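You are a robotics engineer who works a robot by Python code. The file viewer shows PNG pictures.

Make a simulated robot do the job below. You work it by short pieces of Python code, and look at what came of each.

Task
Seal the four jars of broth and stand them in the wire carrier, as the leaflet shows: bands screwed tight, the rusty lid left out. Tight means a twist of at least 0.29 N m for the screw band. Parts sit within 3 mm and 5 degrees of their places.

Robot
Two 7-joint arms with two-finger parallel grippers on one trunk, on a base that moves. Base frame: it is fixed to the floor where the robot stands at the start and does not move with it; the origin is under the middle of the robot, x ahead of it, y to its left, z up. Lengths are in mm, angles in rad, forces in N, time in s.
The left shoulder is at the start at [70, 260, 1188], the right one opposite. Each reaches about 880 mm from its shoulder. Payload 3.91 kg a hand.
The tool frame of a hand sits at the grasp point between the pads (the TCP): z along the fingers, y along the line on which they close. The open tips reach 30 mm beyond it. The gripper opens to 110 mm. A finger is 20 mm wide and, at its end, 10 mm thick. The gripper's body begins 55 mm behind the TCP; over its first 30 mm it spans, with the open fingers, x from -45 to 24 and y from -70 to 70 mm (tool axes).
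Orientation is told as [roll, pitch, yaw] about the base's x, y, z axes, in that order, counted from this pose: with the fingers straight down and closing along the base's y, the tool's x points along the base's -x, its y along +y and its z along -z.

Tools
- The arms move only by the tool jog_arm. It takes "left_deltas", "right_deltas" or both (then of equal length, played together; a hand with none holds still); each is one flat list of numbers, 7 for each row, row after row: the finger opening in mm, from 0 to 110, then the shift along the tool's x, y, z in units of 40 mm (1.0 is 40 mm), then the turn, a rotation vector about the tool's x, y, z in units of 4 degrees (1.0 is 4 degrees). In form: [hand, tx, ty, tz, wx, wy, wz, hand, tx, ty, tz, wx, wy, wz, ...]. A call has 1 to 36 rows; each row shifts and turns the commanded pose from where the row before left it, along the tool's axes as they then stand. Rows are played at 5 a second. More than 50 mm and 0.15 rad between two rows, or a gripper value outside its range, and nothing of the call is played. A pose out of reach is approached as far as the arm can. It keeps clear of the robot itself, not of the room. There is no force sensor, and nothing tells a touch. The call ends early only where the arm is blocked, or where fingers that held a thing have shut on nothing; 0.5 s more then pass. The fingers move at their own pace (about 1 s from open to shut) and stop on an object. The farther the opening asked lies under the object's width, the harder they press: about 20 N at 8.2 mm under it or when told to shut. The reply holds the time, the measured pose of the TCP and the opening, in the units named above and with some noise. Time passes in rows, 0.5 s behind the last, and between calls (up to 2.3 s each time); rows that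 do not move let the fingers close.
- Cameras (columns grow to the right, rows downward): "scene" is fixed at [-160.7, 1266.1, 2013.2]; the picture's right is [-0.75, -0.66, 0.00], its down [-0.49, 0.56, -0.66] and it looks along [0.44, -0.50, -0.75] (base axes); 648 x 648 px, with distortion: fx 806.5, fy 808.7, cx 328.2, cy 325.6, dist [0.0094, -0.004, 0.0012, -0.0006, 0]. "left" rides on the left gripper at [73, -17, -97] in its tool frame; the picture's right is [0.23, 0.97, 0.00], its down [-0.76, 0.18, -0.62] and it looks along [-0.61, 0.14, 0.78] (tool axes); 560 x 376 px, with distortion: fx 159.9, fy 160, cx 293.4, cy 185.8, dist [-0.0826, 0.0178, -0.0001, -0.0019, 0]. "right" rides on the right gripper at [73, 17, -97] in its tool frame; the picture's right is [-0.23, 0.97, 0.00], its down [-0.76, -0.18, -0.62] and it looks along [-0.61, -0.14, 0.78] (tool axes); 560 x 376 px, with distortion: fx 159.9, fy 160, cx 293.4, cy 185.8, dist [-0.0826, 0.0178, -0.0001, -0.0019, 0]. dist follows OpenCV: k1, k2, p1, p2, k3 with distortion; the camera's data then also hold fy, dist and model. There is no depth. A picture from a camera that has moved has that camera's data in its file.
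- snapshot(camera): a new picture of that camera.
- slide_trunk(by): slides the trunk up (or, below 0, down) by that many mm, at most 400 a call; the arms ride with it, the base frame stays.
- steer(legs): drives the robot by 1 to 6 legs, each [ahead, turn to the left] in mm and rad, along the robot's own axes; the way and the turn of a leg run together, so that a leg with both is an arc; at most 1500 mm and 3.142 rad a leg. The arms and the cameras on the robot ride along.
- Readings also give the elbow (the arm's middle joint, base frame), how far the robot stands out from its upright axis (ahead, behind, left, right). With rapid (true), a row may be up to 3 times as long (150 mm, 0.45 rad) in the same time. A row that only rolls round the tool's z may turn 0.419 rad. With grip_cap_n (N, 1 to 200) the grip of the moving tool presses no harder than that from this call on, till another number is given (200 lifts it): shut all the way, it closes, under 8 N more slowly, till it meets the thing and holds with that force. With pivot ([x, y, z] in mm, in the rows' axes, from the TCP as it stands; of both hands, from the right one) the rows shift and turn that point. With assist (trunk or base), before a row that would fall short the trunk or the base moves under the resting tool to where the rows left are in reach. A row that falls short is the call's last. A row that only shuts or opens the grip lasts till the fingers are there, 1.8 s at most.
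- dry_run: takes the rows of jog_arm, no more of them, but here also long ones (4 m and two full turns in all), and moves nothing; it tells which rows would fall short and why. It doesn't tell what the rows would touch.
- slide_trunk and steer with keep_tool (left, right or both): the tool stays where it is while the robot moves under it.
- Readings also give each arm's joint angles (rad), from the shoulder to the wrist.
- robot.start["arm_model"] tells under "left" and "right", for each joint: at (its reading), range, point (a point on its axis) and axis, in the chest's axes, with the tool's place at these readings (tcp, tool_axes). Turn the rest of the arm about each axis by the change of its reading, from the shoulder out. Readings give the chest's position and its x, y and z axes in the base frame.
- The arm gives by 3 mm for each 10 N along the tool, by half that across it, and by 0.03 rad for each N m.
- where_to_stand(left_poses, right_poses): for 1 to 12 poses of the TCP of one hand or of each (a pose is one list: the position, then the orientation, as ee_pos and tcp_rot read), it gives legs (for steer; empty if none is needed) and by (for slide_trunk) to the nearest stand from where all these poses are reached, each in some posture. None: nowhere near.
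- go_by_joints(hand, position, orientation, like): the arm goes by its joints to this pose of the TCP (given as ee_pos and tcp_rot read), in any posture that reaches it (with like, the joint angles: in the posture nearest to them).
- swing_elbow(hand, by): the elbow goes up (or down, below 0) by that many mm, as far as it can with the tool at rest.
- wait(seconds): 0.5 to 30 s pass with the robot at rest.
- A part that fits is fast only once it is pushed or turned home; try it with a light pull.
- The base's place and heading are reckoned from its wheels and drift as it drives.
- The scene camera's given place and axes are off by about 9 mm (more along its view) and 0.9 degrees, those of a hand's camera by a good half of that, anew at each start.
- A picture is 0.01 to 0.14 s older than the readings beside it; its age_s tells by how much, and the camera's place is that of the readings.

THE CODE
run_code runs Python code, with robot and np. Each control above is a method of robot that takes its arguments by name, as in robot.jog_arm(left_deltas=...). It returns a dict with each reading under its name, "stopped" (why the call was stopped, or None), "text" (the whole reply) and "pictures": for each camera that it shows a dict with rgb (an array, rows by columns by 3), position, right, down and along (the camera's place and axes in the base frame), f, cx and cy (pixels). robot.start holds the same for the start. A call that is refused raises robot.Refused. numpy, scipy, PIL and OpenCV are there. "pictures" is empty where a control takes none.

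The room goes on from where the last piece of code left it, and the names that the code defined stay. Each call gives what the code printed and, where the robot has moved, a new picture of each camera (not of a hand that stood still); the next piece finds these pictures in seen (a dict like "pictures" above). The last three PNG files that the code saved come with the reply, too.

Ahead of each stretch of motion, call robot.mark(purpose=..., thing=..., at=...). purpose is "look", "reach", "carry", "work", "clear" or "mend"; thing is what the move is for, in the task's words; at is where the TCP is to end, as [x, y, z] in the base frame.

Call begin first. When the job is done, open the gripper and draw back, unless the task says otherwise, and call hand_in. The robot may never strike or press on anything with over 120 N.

Request:
begin()

```text
The code runs in /workdir/runs/start0.
time_s: 0.0
left_ee_pos: [375.4, 510.0, 1102.2]
left_tcp_rot: [-0.002, -0.001, -0.001]
left_opening: 110.1
left_joint angles: [-0.168, 2.194, 0.188, 2.032, -1.255, 0.534, 2.232]
left_elbow: [137.2, 563.2, 1405.8]
right_ee_pos: [316.6, 25.2, 1190.2]
right_tcp_rot: [0.0, 0.0, -0.001]
right_opening: 109.8
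right_joint angles: [2.304, -0.017, -1.37, 1.951, -1.407, 0.737, -2.602]
right_elbow: [345.8, -222.0, 1444.7]
trunk travel left (down, up): [-698.0, 242.0]
robot x, y, heading: [0.8, 0.5, -0.002]
stands out: [429.0, 284.0, 648.0, 323.0]
chest position: [-0.5, -0.3, 1186.6]
chest axes: [[1.0, 0.0, -0.0001], [0.0, 1.0, -0.0002], [0.0001, 0.0002, 1.0]]
at 0 s; pictures: scene, right, left
```

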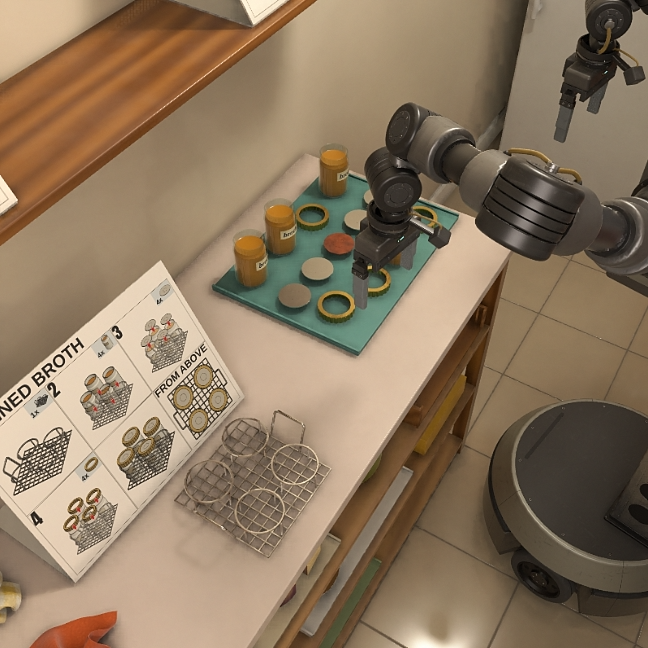

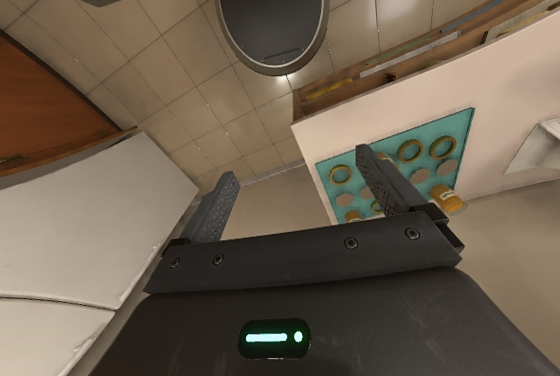

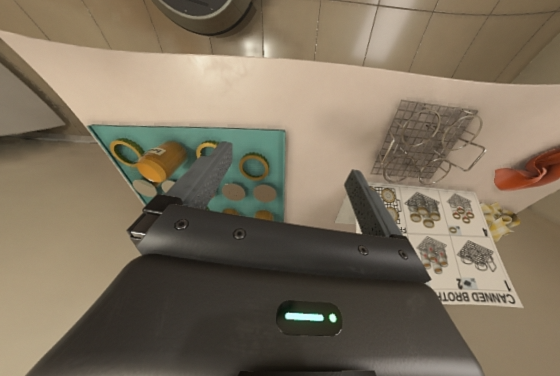

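```python
import cv2, json
from PIL import Image
S=robot.start
print(S.keys())
for k,v in S['pictures'].items():
    print(k,{a:b for a,b in v.items() if a!='rgb'})
print(S['arm_model'])
def crop(p,x0,y0,x1,y1,s,name):
    im=Image.fromarray(p['rgb']).crop((x0,y0,x1,y1)).resize((int((x1-x0)*s),int((y1-y0)*s)),Image.LANCZOS); im.save(name)
sc=S['pictures']['scene']
crop(sc,0,250,260,600,4,'a.png')
crop(sc,200,130,480,370,4,'b.png')
crop(sc,160,390,350,570,6,'c.png')
```

```text
dict_keys(['stopped', 'text', 'time_s', 'left_ee_pos', 'left_tcp_rot', 'left_opening', 'left_joint angles', 'left_elbow', 'right_ee_pos', 'right_tcp_rot', 'right_opening', 'right_joint angles', 'right_elbow', 'trunk travel left (down, up)', 'robot x, y, heading', 'stands out', 'chest position', 'chest axes', 'pictures', 'arm_model'])
scene {'position': array([-160.7, 1266.1, 2013.2]), 'right': array([-0.754 , -0.6569,  0.    ]), 'down': array([-0.491 ,  0.5636, -0.6643]), 'along': array([ 0.4364, -0.5009, -0.7474]), 'f': 806.5, 'cx': 328.2, 'cy': 325.6, 'fy': 808.7, 'dist': array([ 0.0094, -0.004 ,  0.0012, -0.0006,  0.    ]), 'model': 'radial', 'age_s': 0.092}
right {'position': array([ 242.7,   43.6, 1286.9]), 'right': array([ 0.2285,  0.9735, -0.    ]), 'down': array([ 0.7621, -0.1789,  0.6222]), 'along': array([ 0.6059, -0.1422, -0.7828]), 'f': 159.9, 'cx': 293.4, 'cy': 185.8, 'fy': 160.0, 'dist': array([-0.0826,  0.0178, -0.0001, -0.0019,  0.    ]), 'model': 'radial', 'age_s': 0.021}
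left {'position': array([ 301.5,  494.4, 1199.5]), 'right': array([-2.278e-01,  9.737e-01,  8.000e-04]), 'down': array([0.7623, 0.1779, 0.6223]), 'along': array([ 0.6058,  0.1424, -0.7828]), 'f': 159.9, 'cx': 293.4, 'cy': 185.8, 'fy': 160.0, 'dist': array([-0.0826,  0.0178, -0.0001, -0.0019,  0.    ]), 'model': 'radial', 'age_s': 0.042}
{'left': {'at': [-0.16773, 2.19301, 0.1885, 2.03139, -1.25472, 0.5339, 2.23263], 'range': [[-1.15192, 2.96706], [-0.40143, 2.56563], [-2.56563, 2.56563], [0.03491, 2.51327], [-1.46608, 1.46608], [-2.00713, 2.00713], [-3.00197, 3.00197]], 'point': [[69.9, 187.5, 0.1], [69.9, 259.9, 0.1], [80.9, 352.1, 65.4], [137.5, 563.9, 217.3], [350.5, 478.4, 170.9], [374.7, 509.6, 104.2], [374.7, 509.6, 49.2]], 'axis': [[0.0, -1.0, -0.0002], [0.986, 0.0, -0.1668], [-0.0972, -0.8124, -0.5749], [0.0517, 0.5728, -0.8181], [-0.5288, -0.6792, -0.5089], [-0.7891, 0.6142, 0.0002], [0.0001, -0.0002, 1.0]], 'slides': [False, False, False, False, False, False, False], 'tcp': [374.7, 509.6, -85.8], 'tool_axes': [[-1.0, -0.0004, 0.0001], [-0.0004, 1.0, 0.0002], [-0.0001, 0.0002, -1.0]]}, 'right': {'at': [2.30296, -0.0171, -1.37026, 1.9518, -1.40604, 0.73601, -2.60176], 'range': [[-1.15192, 2.96706], [-0.40143, 2.56563], [-2.56563, 2.56563], [0.03491, 2.51327], [-1.46608, 1.46608], [-2.00713, 2.00713], [-3.00197, 3.00197]], 'point': [[69.9, -188.1, 0.0], [69.9, -260.4, 0.0], [154.3, -258.5, 75.9], [346.7, -223.6, 257.2], [270.9, -2.2, 249.9], [315.6, 24.5, 192.5], [315.6, 24.5, 137.5]], 'axis': [[0.0, -1.0, -0.0002], [0.6686, 0.0002, -0.7436], [0.7435, 0.017, 0.6685], [-0.6527, -0.1993, 0.731], [0.636, 0.3801, 0.6716], [-0.5131, 0.8583, 0.0002], [0.0001, 0.0003, -1.0]], 'slides': [False, False, False, False, False, False, False], 'tcp': [315.6, 24.6, 2.5], 'tool_axes':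 [[-1.0, 0.0011, -0.0001], [0.0011, 1.0, 0.0003], [0.0001, 0.0003, -1.0]]}}
at 0 s; pictures: a.png, b.png, c.png
```

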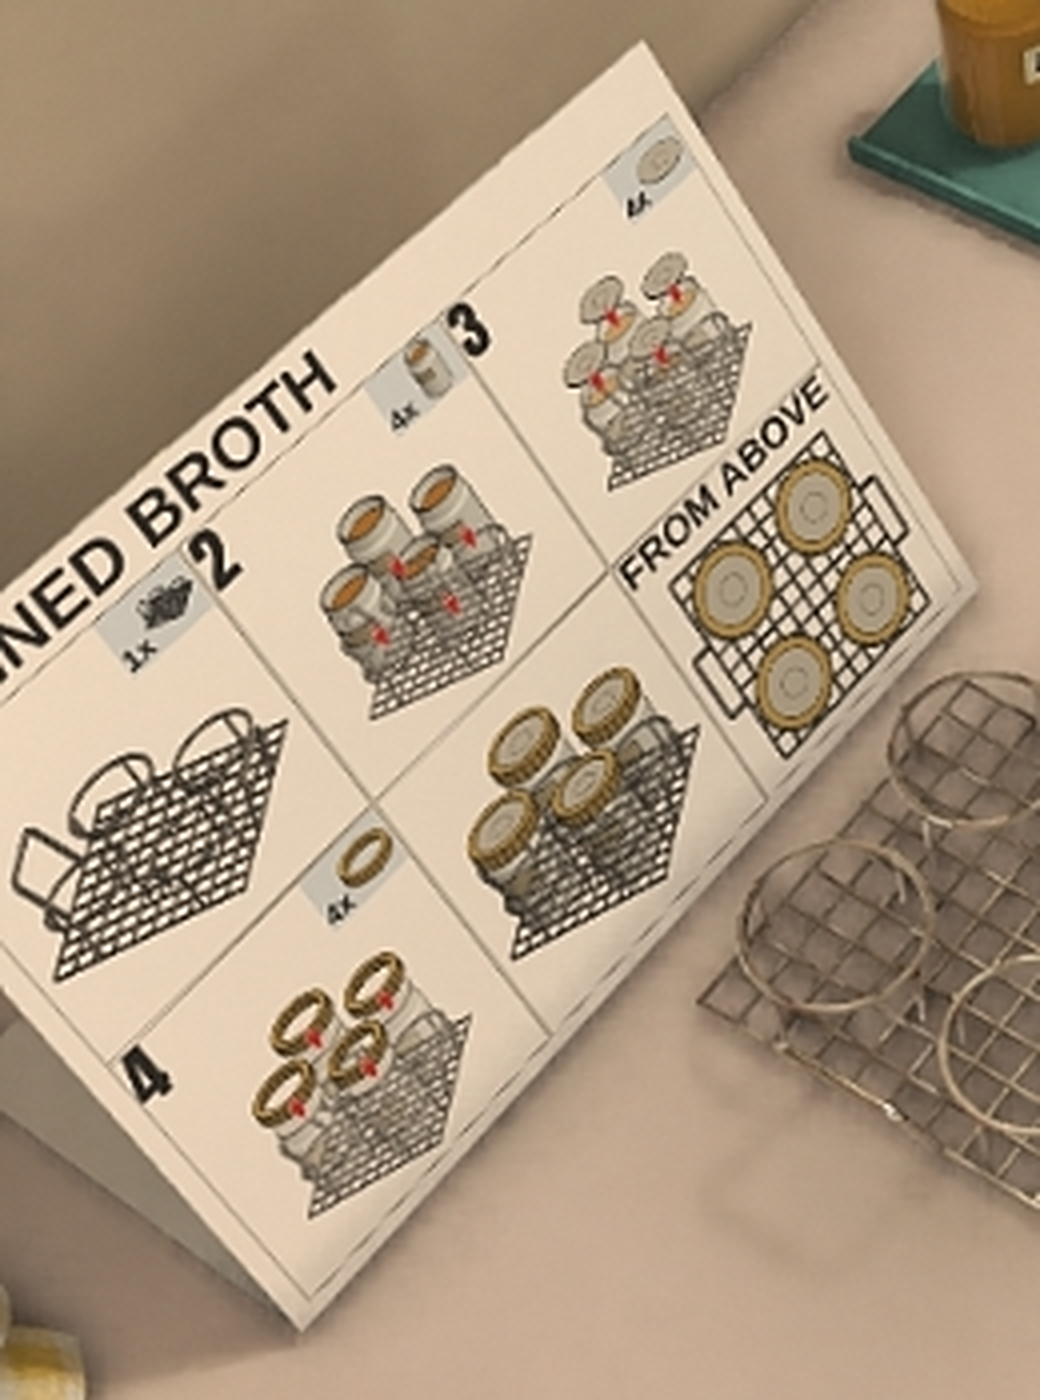

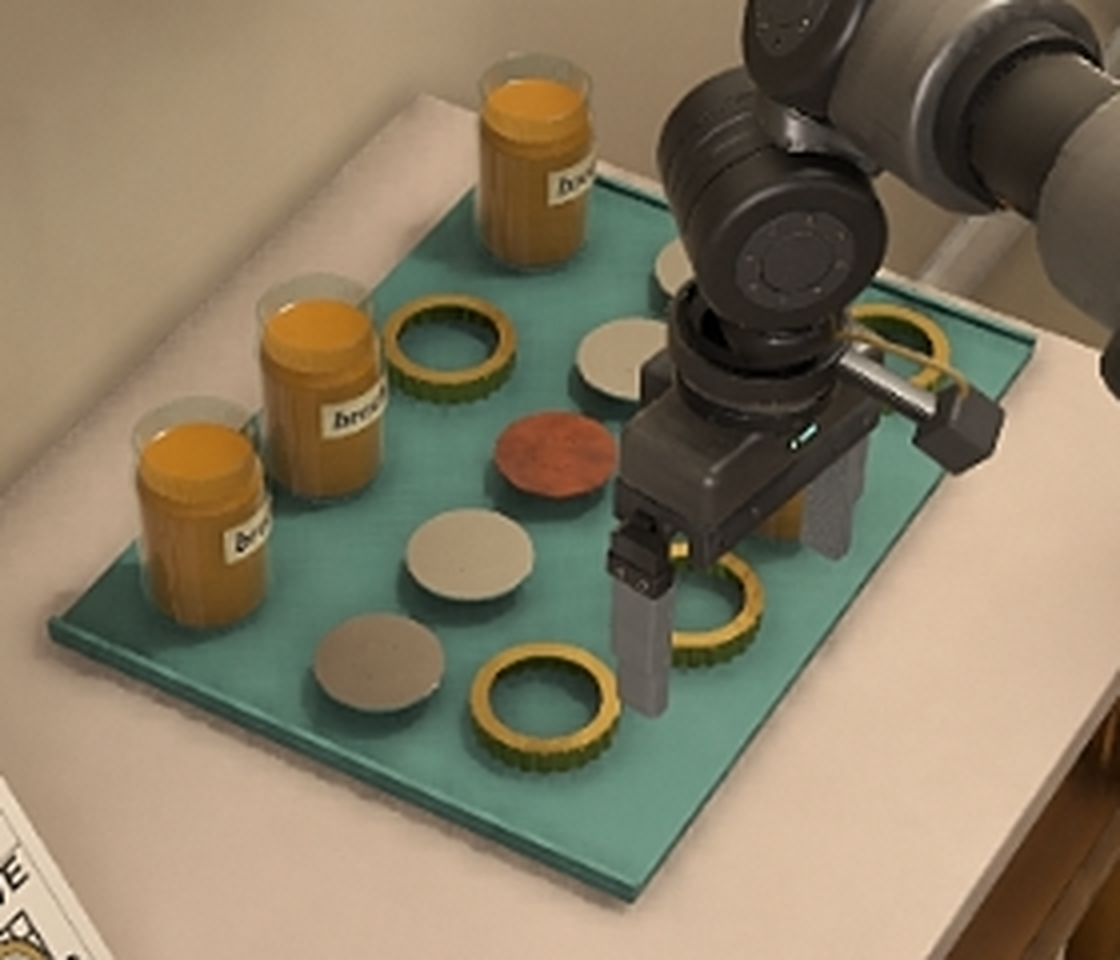

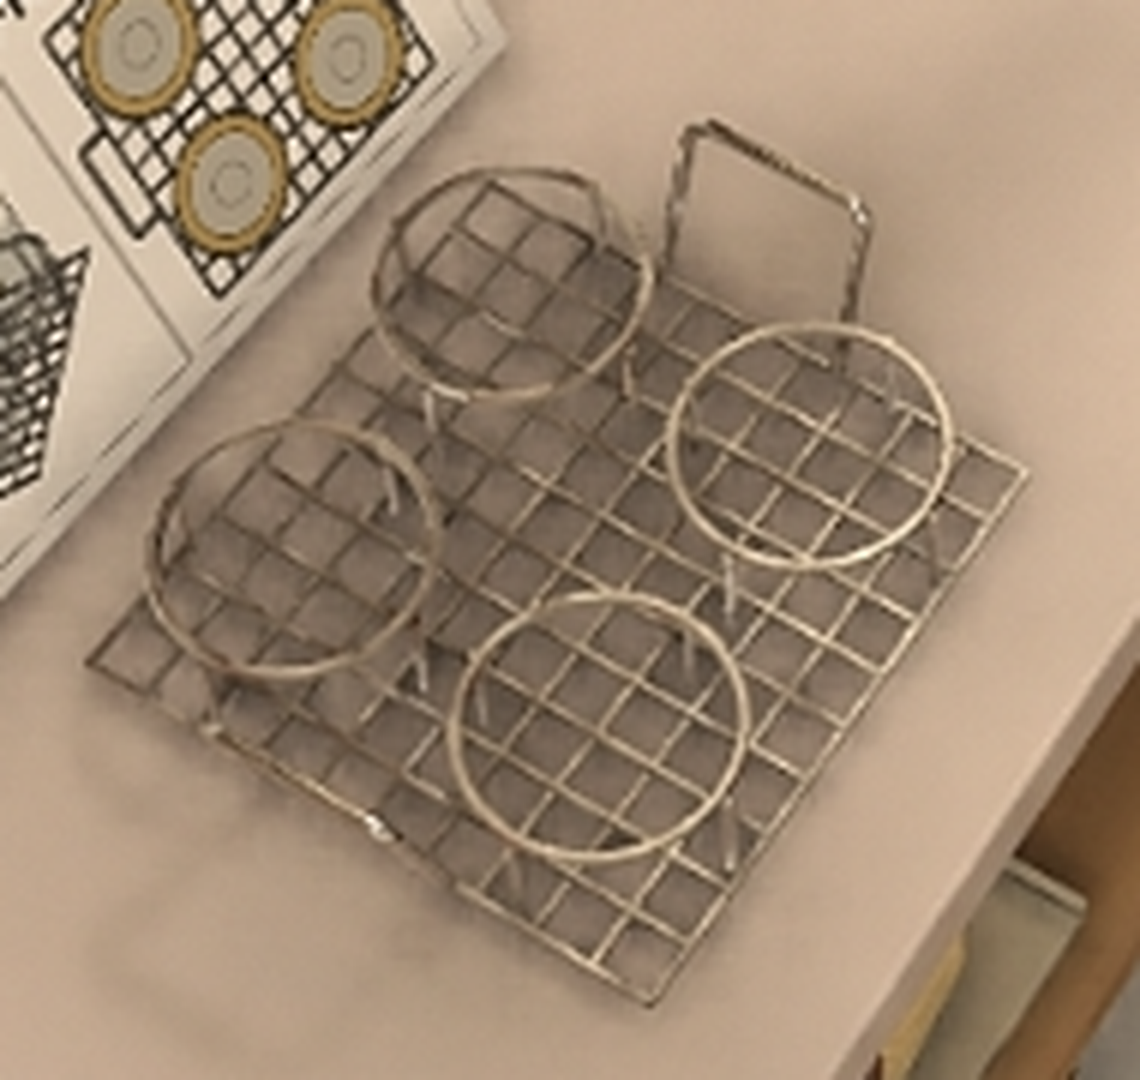

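```python
def snap(cam,n=1):
    ps=[]
    for i in range(n):
        r=robot.snapshot(camera=cam); ps.append(r['pictures'][cam])
    p=dict(ps[-1]); p['rgb']=np.mean([q['rgb'].astype(float) for q in ps],0).round().astype(np.uint8)
    for k in ['position','right','down','along']:
        p[k]=np.mean([q[k] for q in ps],0)
    global last
    last=r
    return p
sc0=snap('scene',6); L0=snap('left',6); R0=snap('right',6)
print(last['text'])
crop(L0,70,100,310,240,5,'a.png')
crop(L0,330,80,560,320,5,'b.png')
crop(R0,290,80,500,240,5,'c.png')
```

```text
taken
at 0 s; pictures: a.png, b.png, c.png
```

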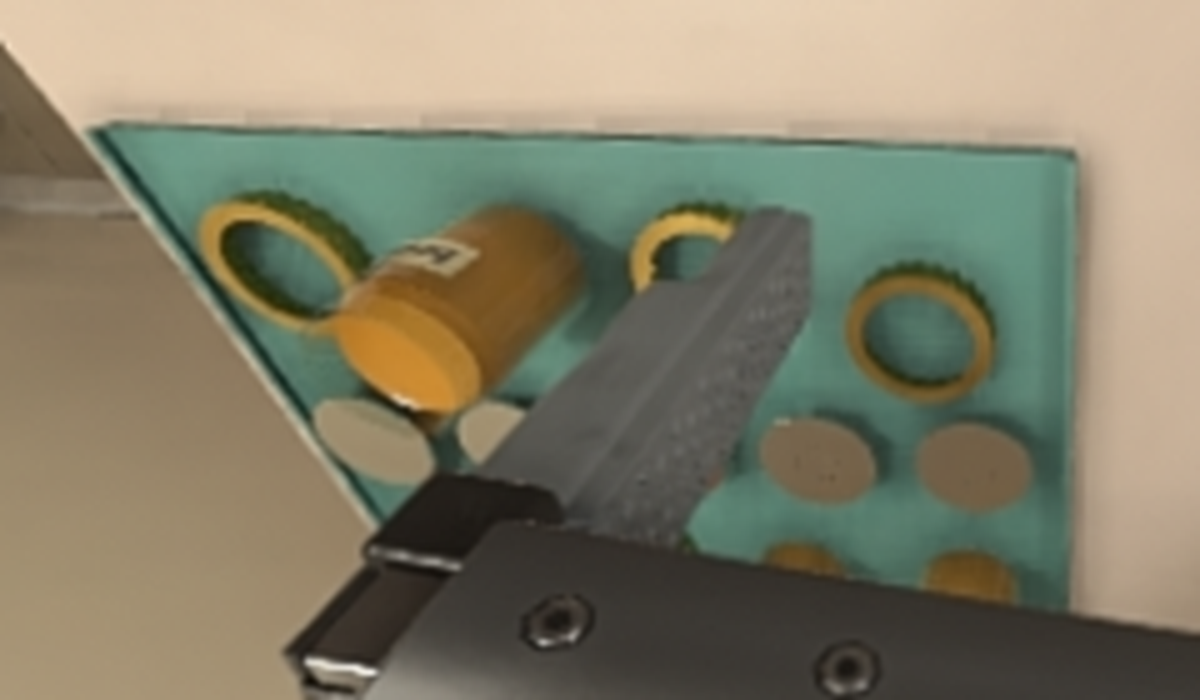

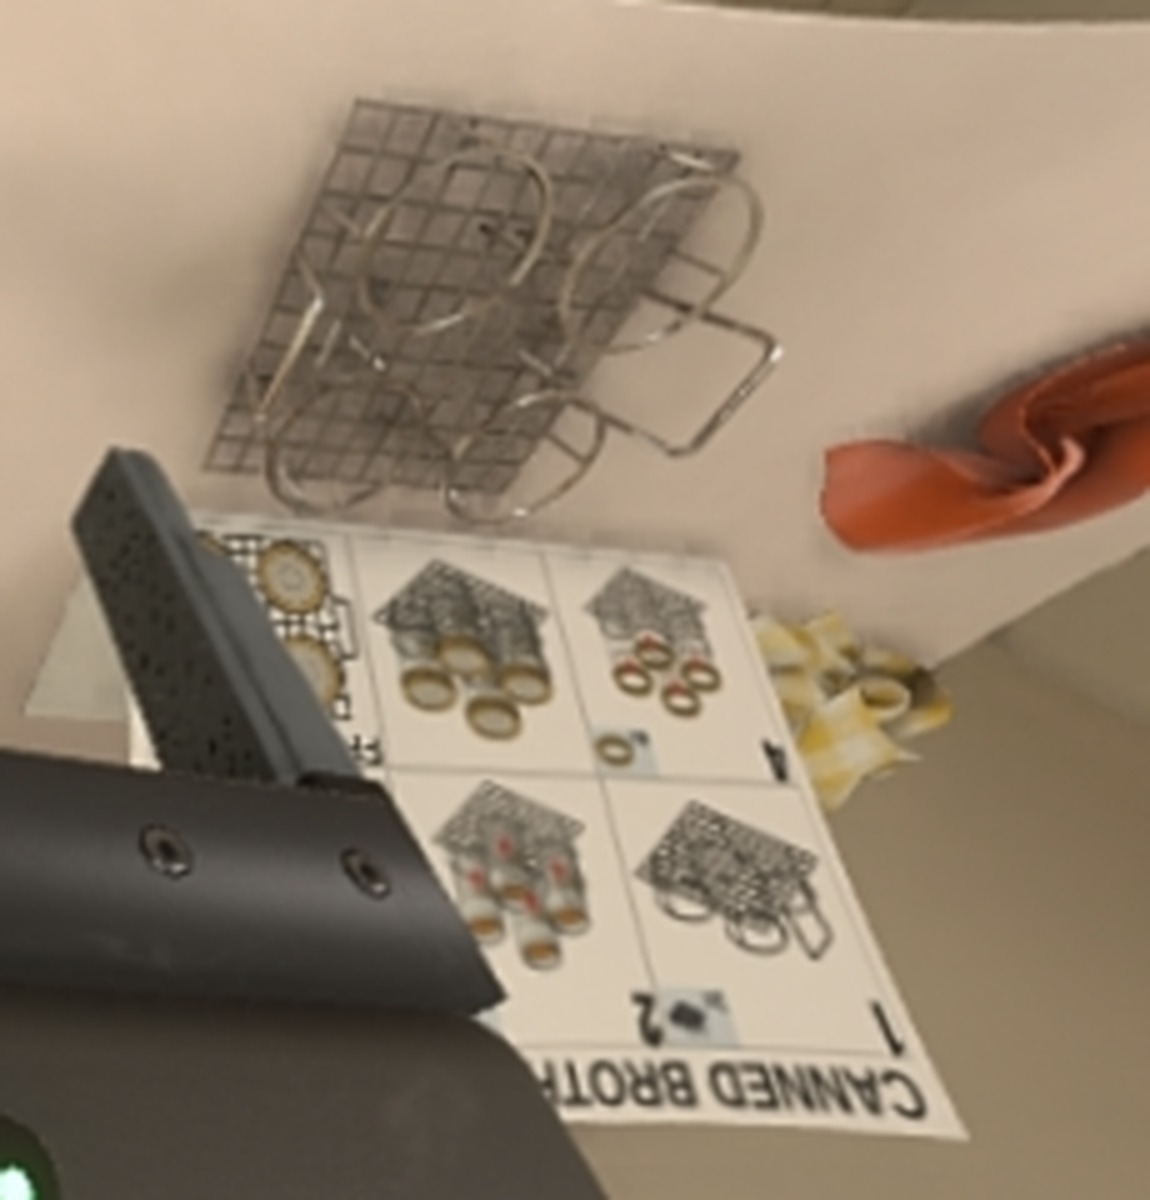

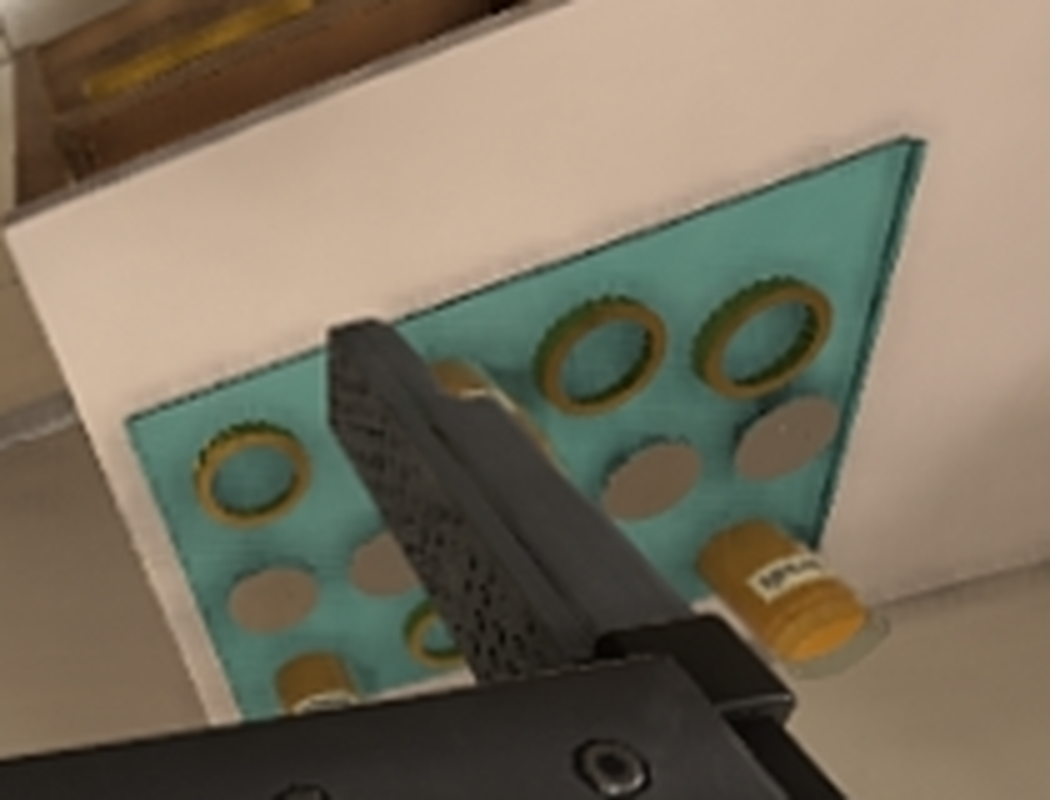

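```python
from scipy.spatial.transform import Rotation as Rot
from scipy.optimize import least_squares
np.set_printoptions(precision=2,suppress=True,linewidth=150)
def K(p): return np.array([[p['f'],0,p['cx']],[0,p['fy'],p['cy']],[0,0,1.]])
def Rc(p):
    M=np.array([p['right'],p['down'],p['along']]).T
    u,s,vt=np.linalg.svd(M); return u@vt
def ray(p,uv):
    uv=np.array(uv,float).reshape(-1,1,2)
    n=cv2.undistortPointsIter(uv,K(p),np.array(p['dist']),None,None,(cv2.TERM_CRITERIA_COUNT|cv2.TERM_CRITERIA_EPS,100,1e-9)).reshape(-1,2)
    d=np.c_[n,np.ones(len(n))]@Rc(p).T
    d/=np.linalg.norm(d,axis=1)[:,None]
    return d if len(d)>1 else d[0]
def proj(p,X):
    X=np.array(X,float); one=X.ndim==1
    c=(X.reshape(-1,3)-p['position'])@Rc(p)
    x=c[:,0]/c[:,2]; y=c[:,1]/c[:,2]; k1,k2,p1,p2,k3=p['dist']; r2=x*x+y*y
    g=1+k1*r2+k2*r2**2+k3*r2**3
    xd=x*g+2*p1*x*y+p2*(r2+2*x*x); yd=y*g+p1*(r2+2*y*y)+2*p2*x*y
    o=np.c_[p['f']*xd+p['cx'],p['fy']*yd+p['cy']]
    return o[0] if one else o
def onz(p,uv,z):
    d=ray(p,uv); 
    if d.ndim==1: return p['position']+d*(z-p['position'][2])/d[2]
    return p['position']+d*((z-p['position'][2])/d[:,2])[:,None]
def tri(obs):
    A=np.zeros((3,3));b=np.zeros(3)
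    for p,uv in obs:
        d=ray(p,uv);M=np.eye(3)-np.outer(d,d);A+=M;b+=M@p['position']
    X=np.linalg.solve(A,b)
    return X,[np.round(proj(p,X)-uv,1) for p,uv in obs]
def C(x0,y0,s): return lambda u,v:(x0+u/s-.5,y0+v/s-.5)
sb=C(200,130,4); scc=C(160,390,6); la=C(70,100,5); lb=C(330,80,5); rc=C(290,80,5)
pts={'trayNL':[(sc0,sb(637,888)),(L0,la(1075,152)),(R0,rc(922,142))],
'trayNR':[(sc0,sb(1035,338)),(L0,la(88,130)),(R0,rc(127,420))],
'band1':[(sc0,sb(546,699)),(L0,la(921,338)),(R0,rc(768,342))],
'lid1':[(sc0,sb(379,662)),(L0,la(975,466)),(R0,rc(787,437))],
'lid2':[(sc0,sb(470,554)),(L0,la(818,461)),(R0,rc(652,481))],
'band3':[(L0,la(285,268)),(R0,rc(252,481))],
'lid5':[(L0,la(374,440)),(R0,rc(274,599))],
'carNR':[(sc0,scc(1027,470)),(L0,lb(357,100))],
'carNL':[(sc0,scc(652,1003)),(L0,lb(741,152))],
'carFR':[(sc0,scc(490,183)),(L0,lb(204,467))],
'carFL':[(sc0,scc(88,660)),(L0,lb(505,492))],
'hR1':[(sc0,scc(863,212)),(L0,lb(320,298))],
'hR2':[(sc0,scc(698,125)),(L0,lb(260,420))],
'hL1':[(sc0,scc(380,828)),(L0,lb(780,350))],
'hL2':[(sc0,scc(208,728)),(L0,lb(678,455))],
}
for k,v in pts.items(): print(k,*tri(v))
```

```text
trayNL [427.83 501.35 852.43] [array([0.8, 1.6]), array([-1.2,  2.1]), array([ 0.9, -0.9])]
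trayNR [512.91  50.87 847.27] [array([1.9, 1.8]), array([0.4, 1.7]), array([0.1, 0.6])]
band1 [532.36 445.02 861.79] [array([0.8, 1.8]), array([-0.8,  1.5]), array([ 0.1, -0.1])]
lid1 [609.42 481.57 863.15] [array([0.8, 2. ]), array([-0.6,  1.3]), array([0., 0.])]
lid2 [626.35 394.9  862.9 ] [array([0.8, 1.8]), array([-0.5,  1.4]), array([-0.1, -0. ])]
band3 [563.81 124.02 857.66] [array([-0.3,  1.5]), array([-0.2, -1.1])]
lid5 [673.13 134.09 860.39] [array([-0.3,  1.1]), array([-0.2, -0.9])]
carNR [305.21 721.95 849.96] [array([1.2, 0.6]), array([-0.1,  1.2])]
carNL [275.39 904.02 849.92] [array([0.8, 0.4]), array([-0.2,  0.7])]
carFR [486.73 751.72 847.39] [array([1.1, 1.2]), array([-0.2,  1. ])]
carFL [456.9  933.62 850.81] [array([0.9, 1. ]), array([-0.2,  0.7])]
hR1 [371.72 715.46 904.18] [array([0.9, 0.6]), array([-0.2,  0.9])]
hR2 [428.01 723.33 902.18] [array([0.5, 0.5]), array([-0.1,  0.5])]
hL1 [337.66 932.73 905.91] [array([0.9, 0.7]), array([-0.3,  0.8])]
hL2 [393.24 941.08 902.01] [array([0.5, 0.4]), array([-0.1,  0.4])]
at 0 s; pictures: none, as the robot has not moved
```

```python
def topview(p,z,xr,yr,s,name=None,grid=50):
    xs=np.arange(xr[1],xr[0],-1/s); ys=np.arange(yr[1],yr[0],-1/s)
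    X,Y=np.meshgrid(xs,ys,indexing='ij')
    uv=proj(p,np.c_[X.ravel(),Y.ravel(),np.full(X.size,z)]).reshape(*X.shape,2).astype(np.float32)
    im=cv2.remap(p['rgb'],uv[...,0],uv[...,1],cv2.INTER_CUBIC)
    if grid:
        for x in np.arange(np.ceil(xr[0]/grid)*grid,xr[1],grid):
            r=int((xr[1]-x)*s); cv2.line(im,(0,r),(12,r),(255,0,0),1); cv2.putText(im,str(int(x)),(14,r+4),0,.4,(255,0,0),1)
            for y in np.arange(np.ceil(yr[0]/grid)*grid,yr[1],grid):
                cv2.circle(im,(int((yr[1]-y)*s),r),1,(0,0,255),-1)
        for y in np.arange(np.ceil(yr[0]/grid)*grid,yr[1],grid):
            c=int((yr[1]-y)*s); cv2.line(im,(c,0),(c,12),(255,0,0),1); cv2.putText(im,str(int(y)),(c-12,24),0,.4,(255,0,0),1)
    if name: Image.fromarray(im).save(name)
    return im
topview(sc0,847,(100,900),(-50,1200),1.1,'a.png')
for uv in [(510,252),(255,645),(400,422),(306,154),(185,268)]: print(uv,onz(sc0,uv,847))
for uv in [(244,398),(75,582)]: print('leaflet',onz(sc0,uv,847))
print(tri([(sc0,(75,582)),(L0,lb(725,562))]))
for z in (1300,1400,1500,1600): print(z,onz(sc0,(0,243),z),onz(sc0,(316,0),z))
crop(sc0,0,0,648,648,2,'b.png')
```

```text
(510, 252) [367.49  77.21 847.  ]
(255, 645) [ 199.01 1012.35  847.  ]
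(400, 422) [277.78 571.65 847.  ]
(306, 154) [918.78 107.57 847.  ]
(185, 268) [847.36 559.06 847.  ]
leaflet [520.25 714.07 847.  ]
leaflet [ 469.39 1123.23  847.  ]
(array([ 465.5 , 1123.84,  851.72]), [array([0.5, 0.6]), array([-0.1,  0.4])])
1300 [ 671.3   959.97 1300.  ] [ 798.31  199.31 1300.  ]
1400 [ 554.64 1002.89 1400.  ] [ 663.85  348.89 1400.  ]
1500 [ 437.98 1045.82 1500.  ] [ 529.38  498.47 1500.  ]
1600 [ 321.33 1088.74 1600.  ] [ 394.91  648.04 1600.  ]
at 0 s; pictures: a.png, b.png
```

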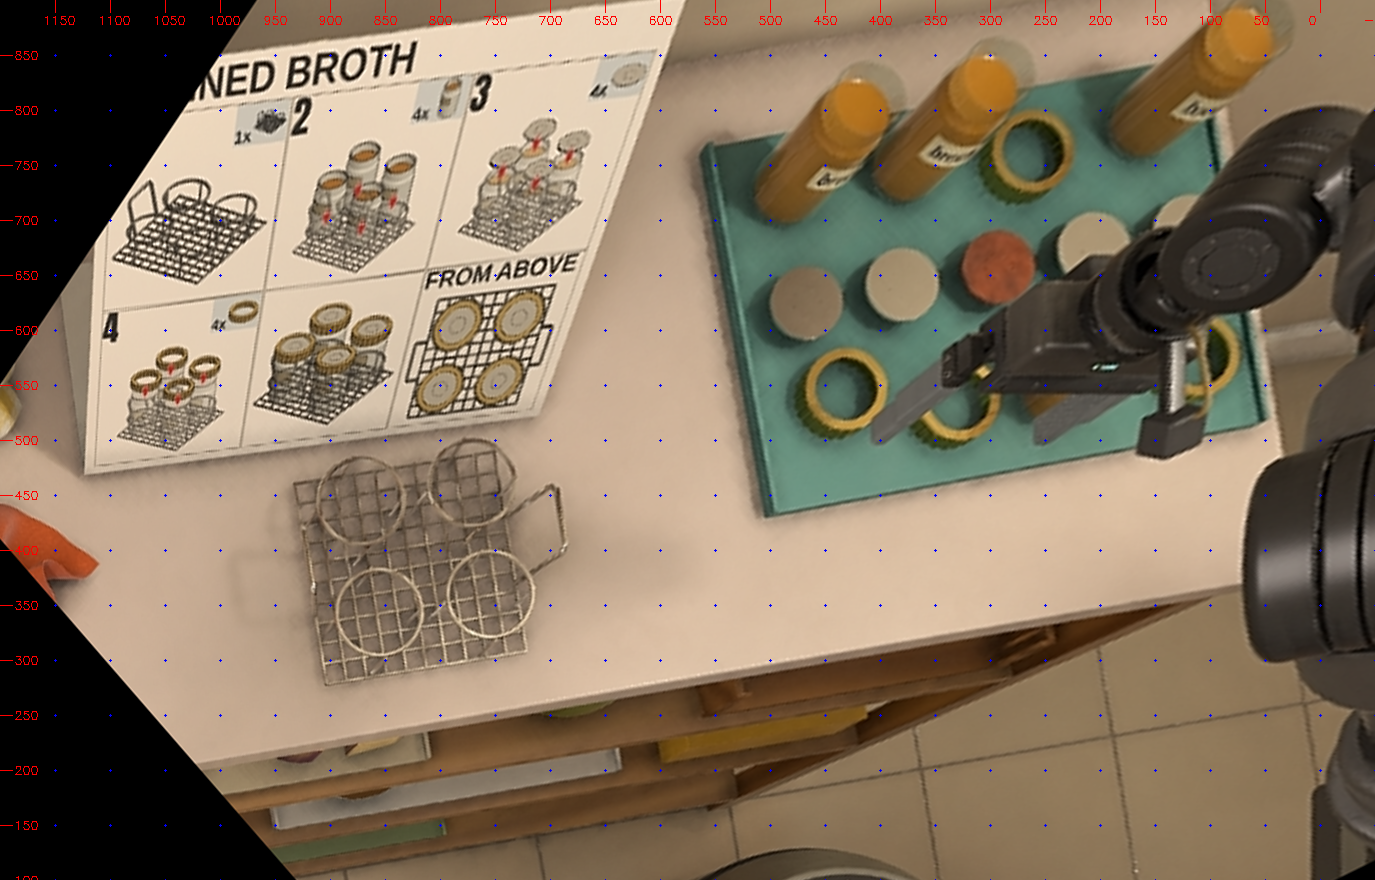

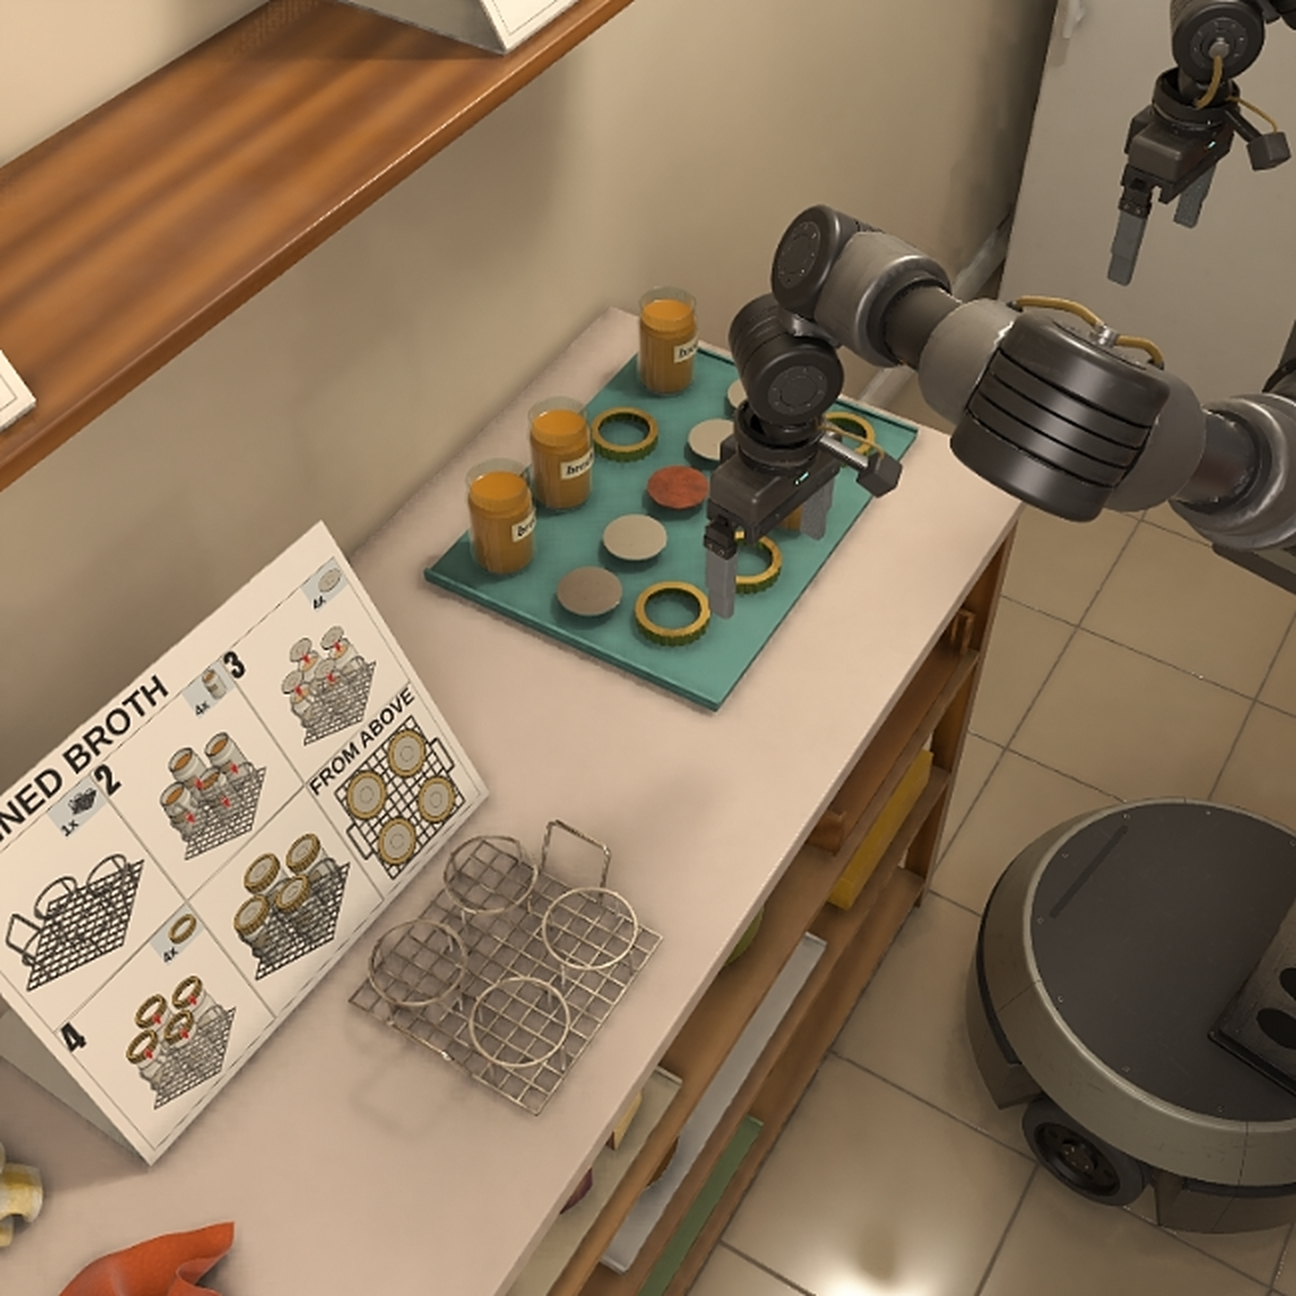

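```python
def onplane(p,uv,P0,n):
    d=ray(p,uv); n=np.array(n,float); return p['position']+d*((np.array(P0)-p['position'])@n)/(d@n)
th=np.radians(10.2); nW=np.array([np.cos(th),np.sin(th),0])
for uv in [(0,85),(135,0)]: print('shelf back',onplane(sc0,uv,[847,559,0],nW))
e=np.array([469.4-520.2,1123.2-714.1,0]); e/=np.linalg.norm(e)
print('leaflet top',onplane(sc0,(161,260),[520.2,714,0],e))
AM=S['arm_model']
def fk(side,q,full=False):
    m=AM[side]; R=np.eye(3); t=np.zeros(3); P=[];A=[]
    for i in range(7):
        a=np.array(m['axis'][i]); a=a/np.linalg.norm(a); p=np.array(m['point'][i])
        P.append(R@p+t); A.append(R@a)
        Ri=cv2.Rodrigues(a*(q[i]-m['at'][i]))[0]
        t=t+R@(p-Ri@p); R=R@Ri
    pos=R@np.array(m['tcp'])+t; Rt=R@np.array(m['tool_axes']).T
    return (pos,Rt,np.array(P),np.array(A)) if full else (pos,Rt)
for s in ('left','right'):
    o=fk(s,np.zeros(7),True); print(s,*o,sep='\n')
crop(sc0,225,190,335,310,9,'a.png')
crop(sc0,270,225,400,335,9,'b.png')
```

```text
shelf back [ 797.74  832.76 1419.92]
shelf back [ 846.8   560.11 1419.15]
leaflet top [ 662.6   731.68 1110.35]
left
[  69.98  260.19 -877.94]
[[-1. -0. -0.]
 [-0.  1.  0.]
 [ 0.  0. -1.]]
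[[  69.9   187.5     0.1 ]
 [  69.9   259.9     0.1 ]
 [  69.87  259.97 -113.42]
 [ 100.94  260.09 -378.31]
 [  70.    260.17 -610.42]
 [  69.96  260.14 -687.94]
 [  69.97  260.17 -742.94]]
[[ 0. -1. -0.]
 [ 1. -0.  0.]
 [-0. -0.  1.]
 [ 0. -1. -0.]
 [ 1.  0.  0.]
 [ 0. -1. -0.]
 [ 0. -0.  1.]]
right
[  70.03 -260.12 -877.95]
[[-1.  0.  0.]
 [ 0.  1.  0.]
 [-0.  0. -1.]]
[[  69.9  -188.1     0.  ]
 [  69.91 -260.4    -0.02]
 [  69.94 -260.4  -113.55]
 [ 101.01 -260.33 -378.39]
 [  70.   -260.29 -610.46]
 [  69.98 -260.24 -687.95]
 [  70.01 -260.22 -742.95]]
[[ 0. -1. -0.]
 [-1.  0. -0.]
 [ 0.  0. -1.]
 [ 0. -1. -0.]
 [-1. -0. -0.]
 [ 0. -1. -0.]
 [ 0.  0. -1.]]
at 0 s; pictures: a.png, b.png
```

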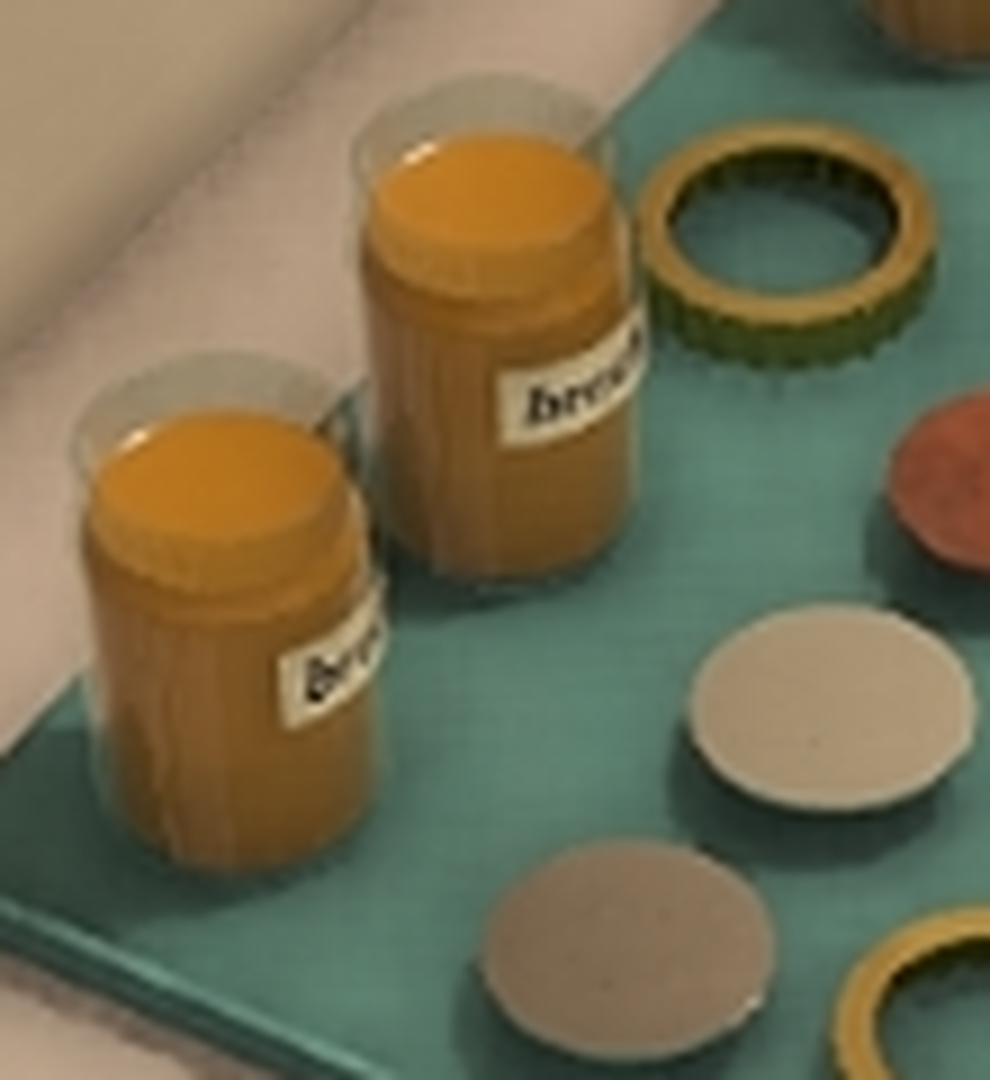

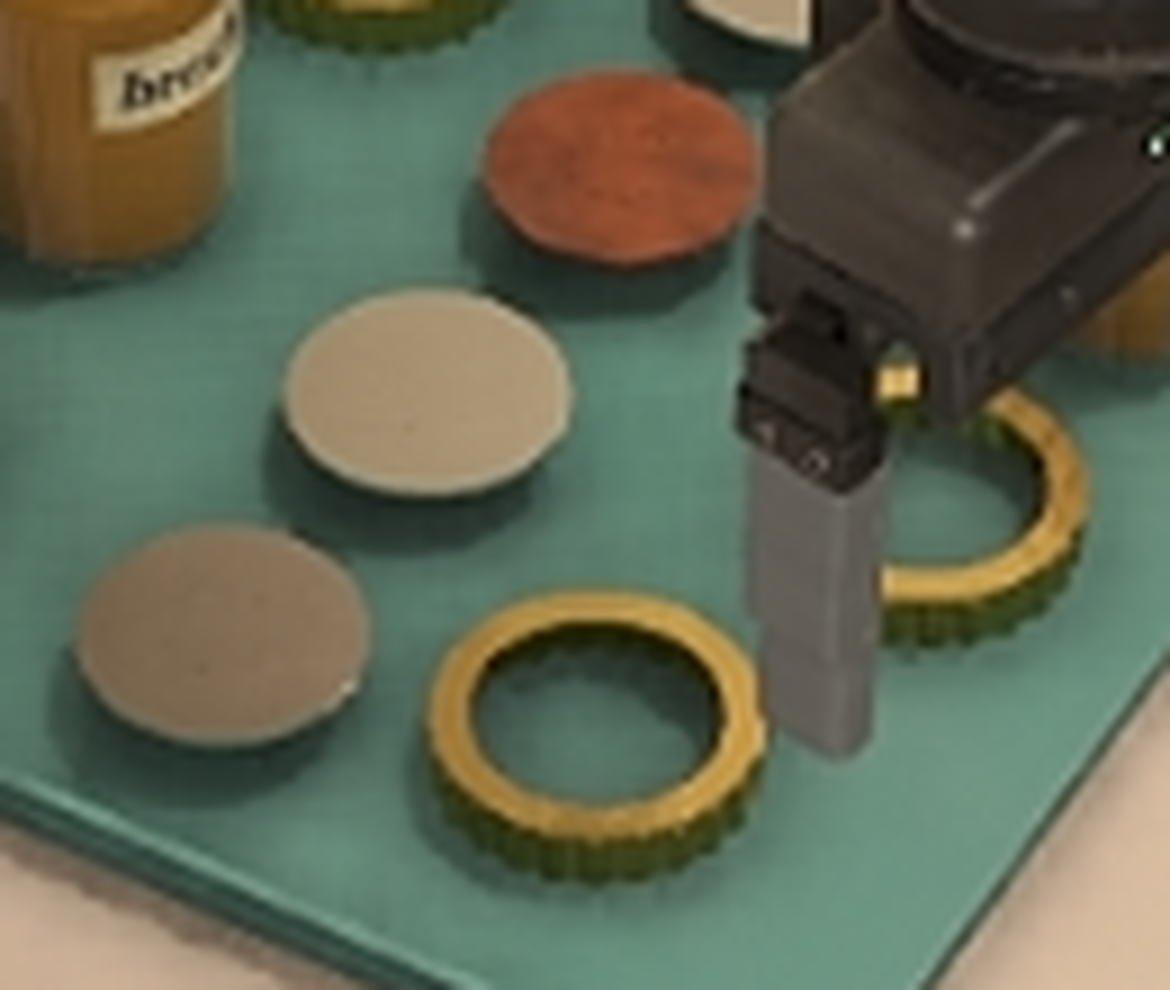

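```python
def circ(c,r,n=90,R=None):
    a=np.linspace(0,2*np.pi,n,endpoint=False); P=np.c_[r*np.cos(a),r*np.sin(a),0*a]
    if R is not None: P=P@R.T
    return P+np.array(c,float)
def over(p,curves,box,s,name,closed=True,dots=False):
    x0,y0,x1,y1=box
    im=np.array(Image.fromarray(p['rgb']).crop(box).resize((int((x1-x0)*s),int((y1-y0)*s)),Image.BICUBIC))
    cols=[(255,0,0),(0,0,255),(0,255,0),(255,0,255),(0,255,255),(255,255,0)]
    for i,c in enumerate(curves):
        uv=(proj(p,np.atleast_2d(c))+.5-[x0,y0])*s-.5
        uv=np.clip(uv,-1e4,1e4)
        if dots:
            for q in uv: cv2.circle(im,tuple((q*16).round().astype(int).tolist()),20,cols[i%6],-1,cv2.LINE_AA,4)
        else: cv2.polylines(im,[(uv*16).round().astype(np.int32)],closed,cols[i%6],1,cv2.LINE_AA,4)
    if name: Image.fromarray(im).save(name)
    return im
def UV(u,v,z=0): return np.array([u*np.cos(th)-v*np.sin(th),u*np.sin(th)+v*np.cos(th),z])
ln=lambda a,b,n=40: np.linspace(a,b,n)
cv=[circ([0,0,200],284),circ([0,0,300],250),ln(UV(375,10,0),UV(375,1200,0)),ln(UV(375,10,847),UV(375,1200,847)),ln(UV(375,10,0),UV(375,10,847)),circ(UV(50,500,0),284)]
over(sc0,cv,(0,0,648,648),1.7,'a.png',closed=False)
over(R0,cv,(0,0,560,376),2.4,'b.png',closed=False)
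over(L0,cv,(0,0,560,376),2.4,'c.png',closed=False)
```

```text
at 0 s; pictures: a.png, b.png, c.png
```

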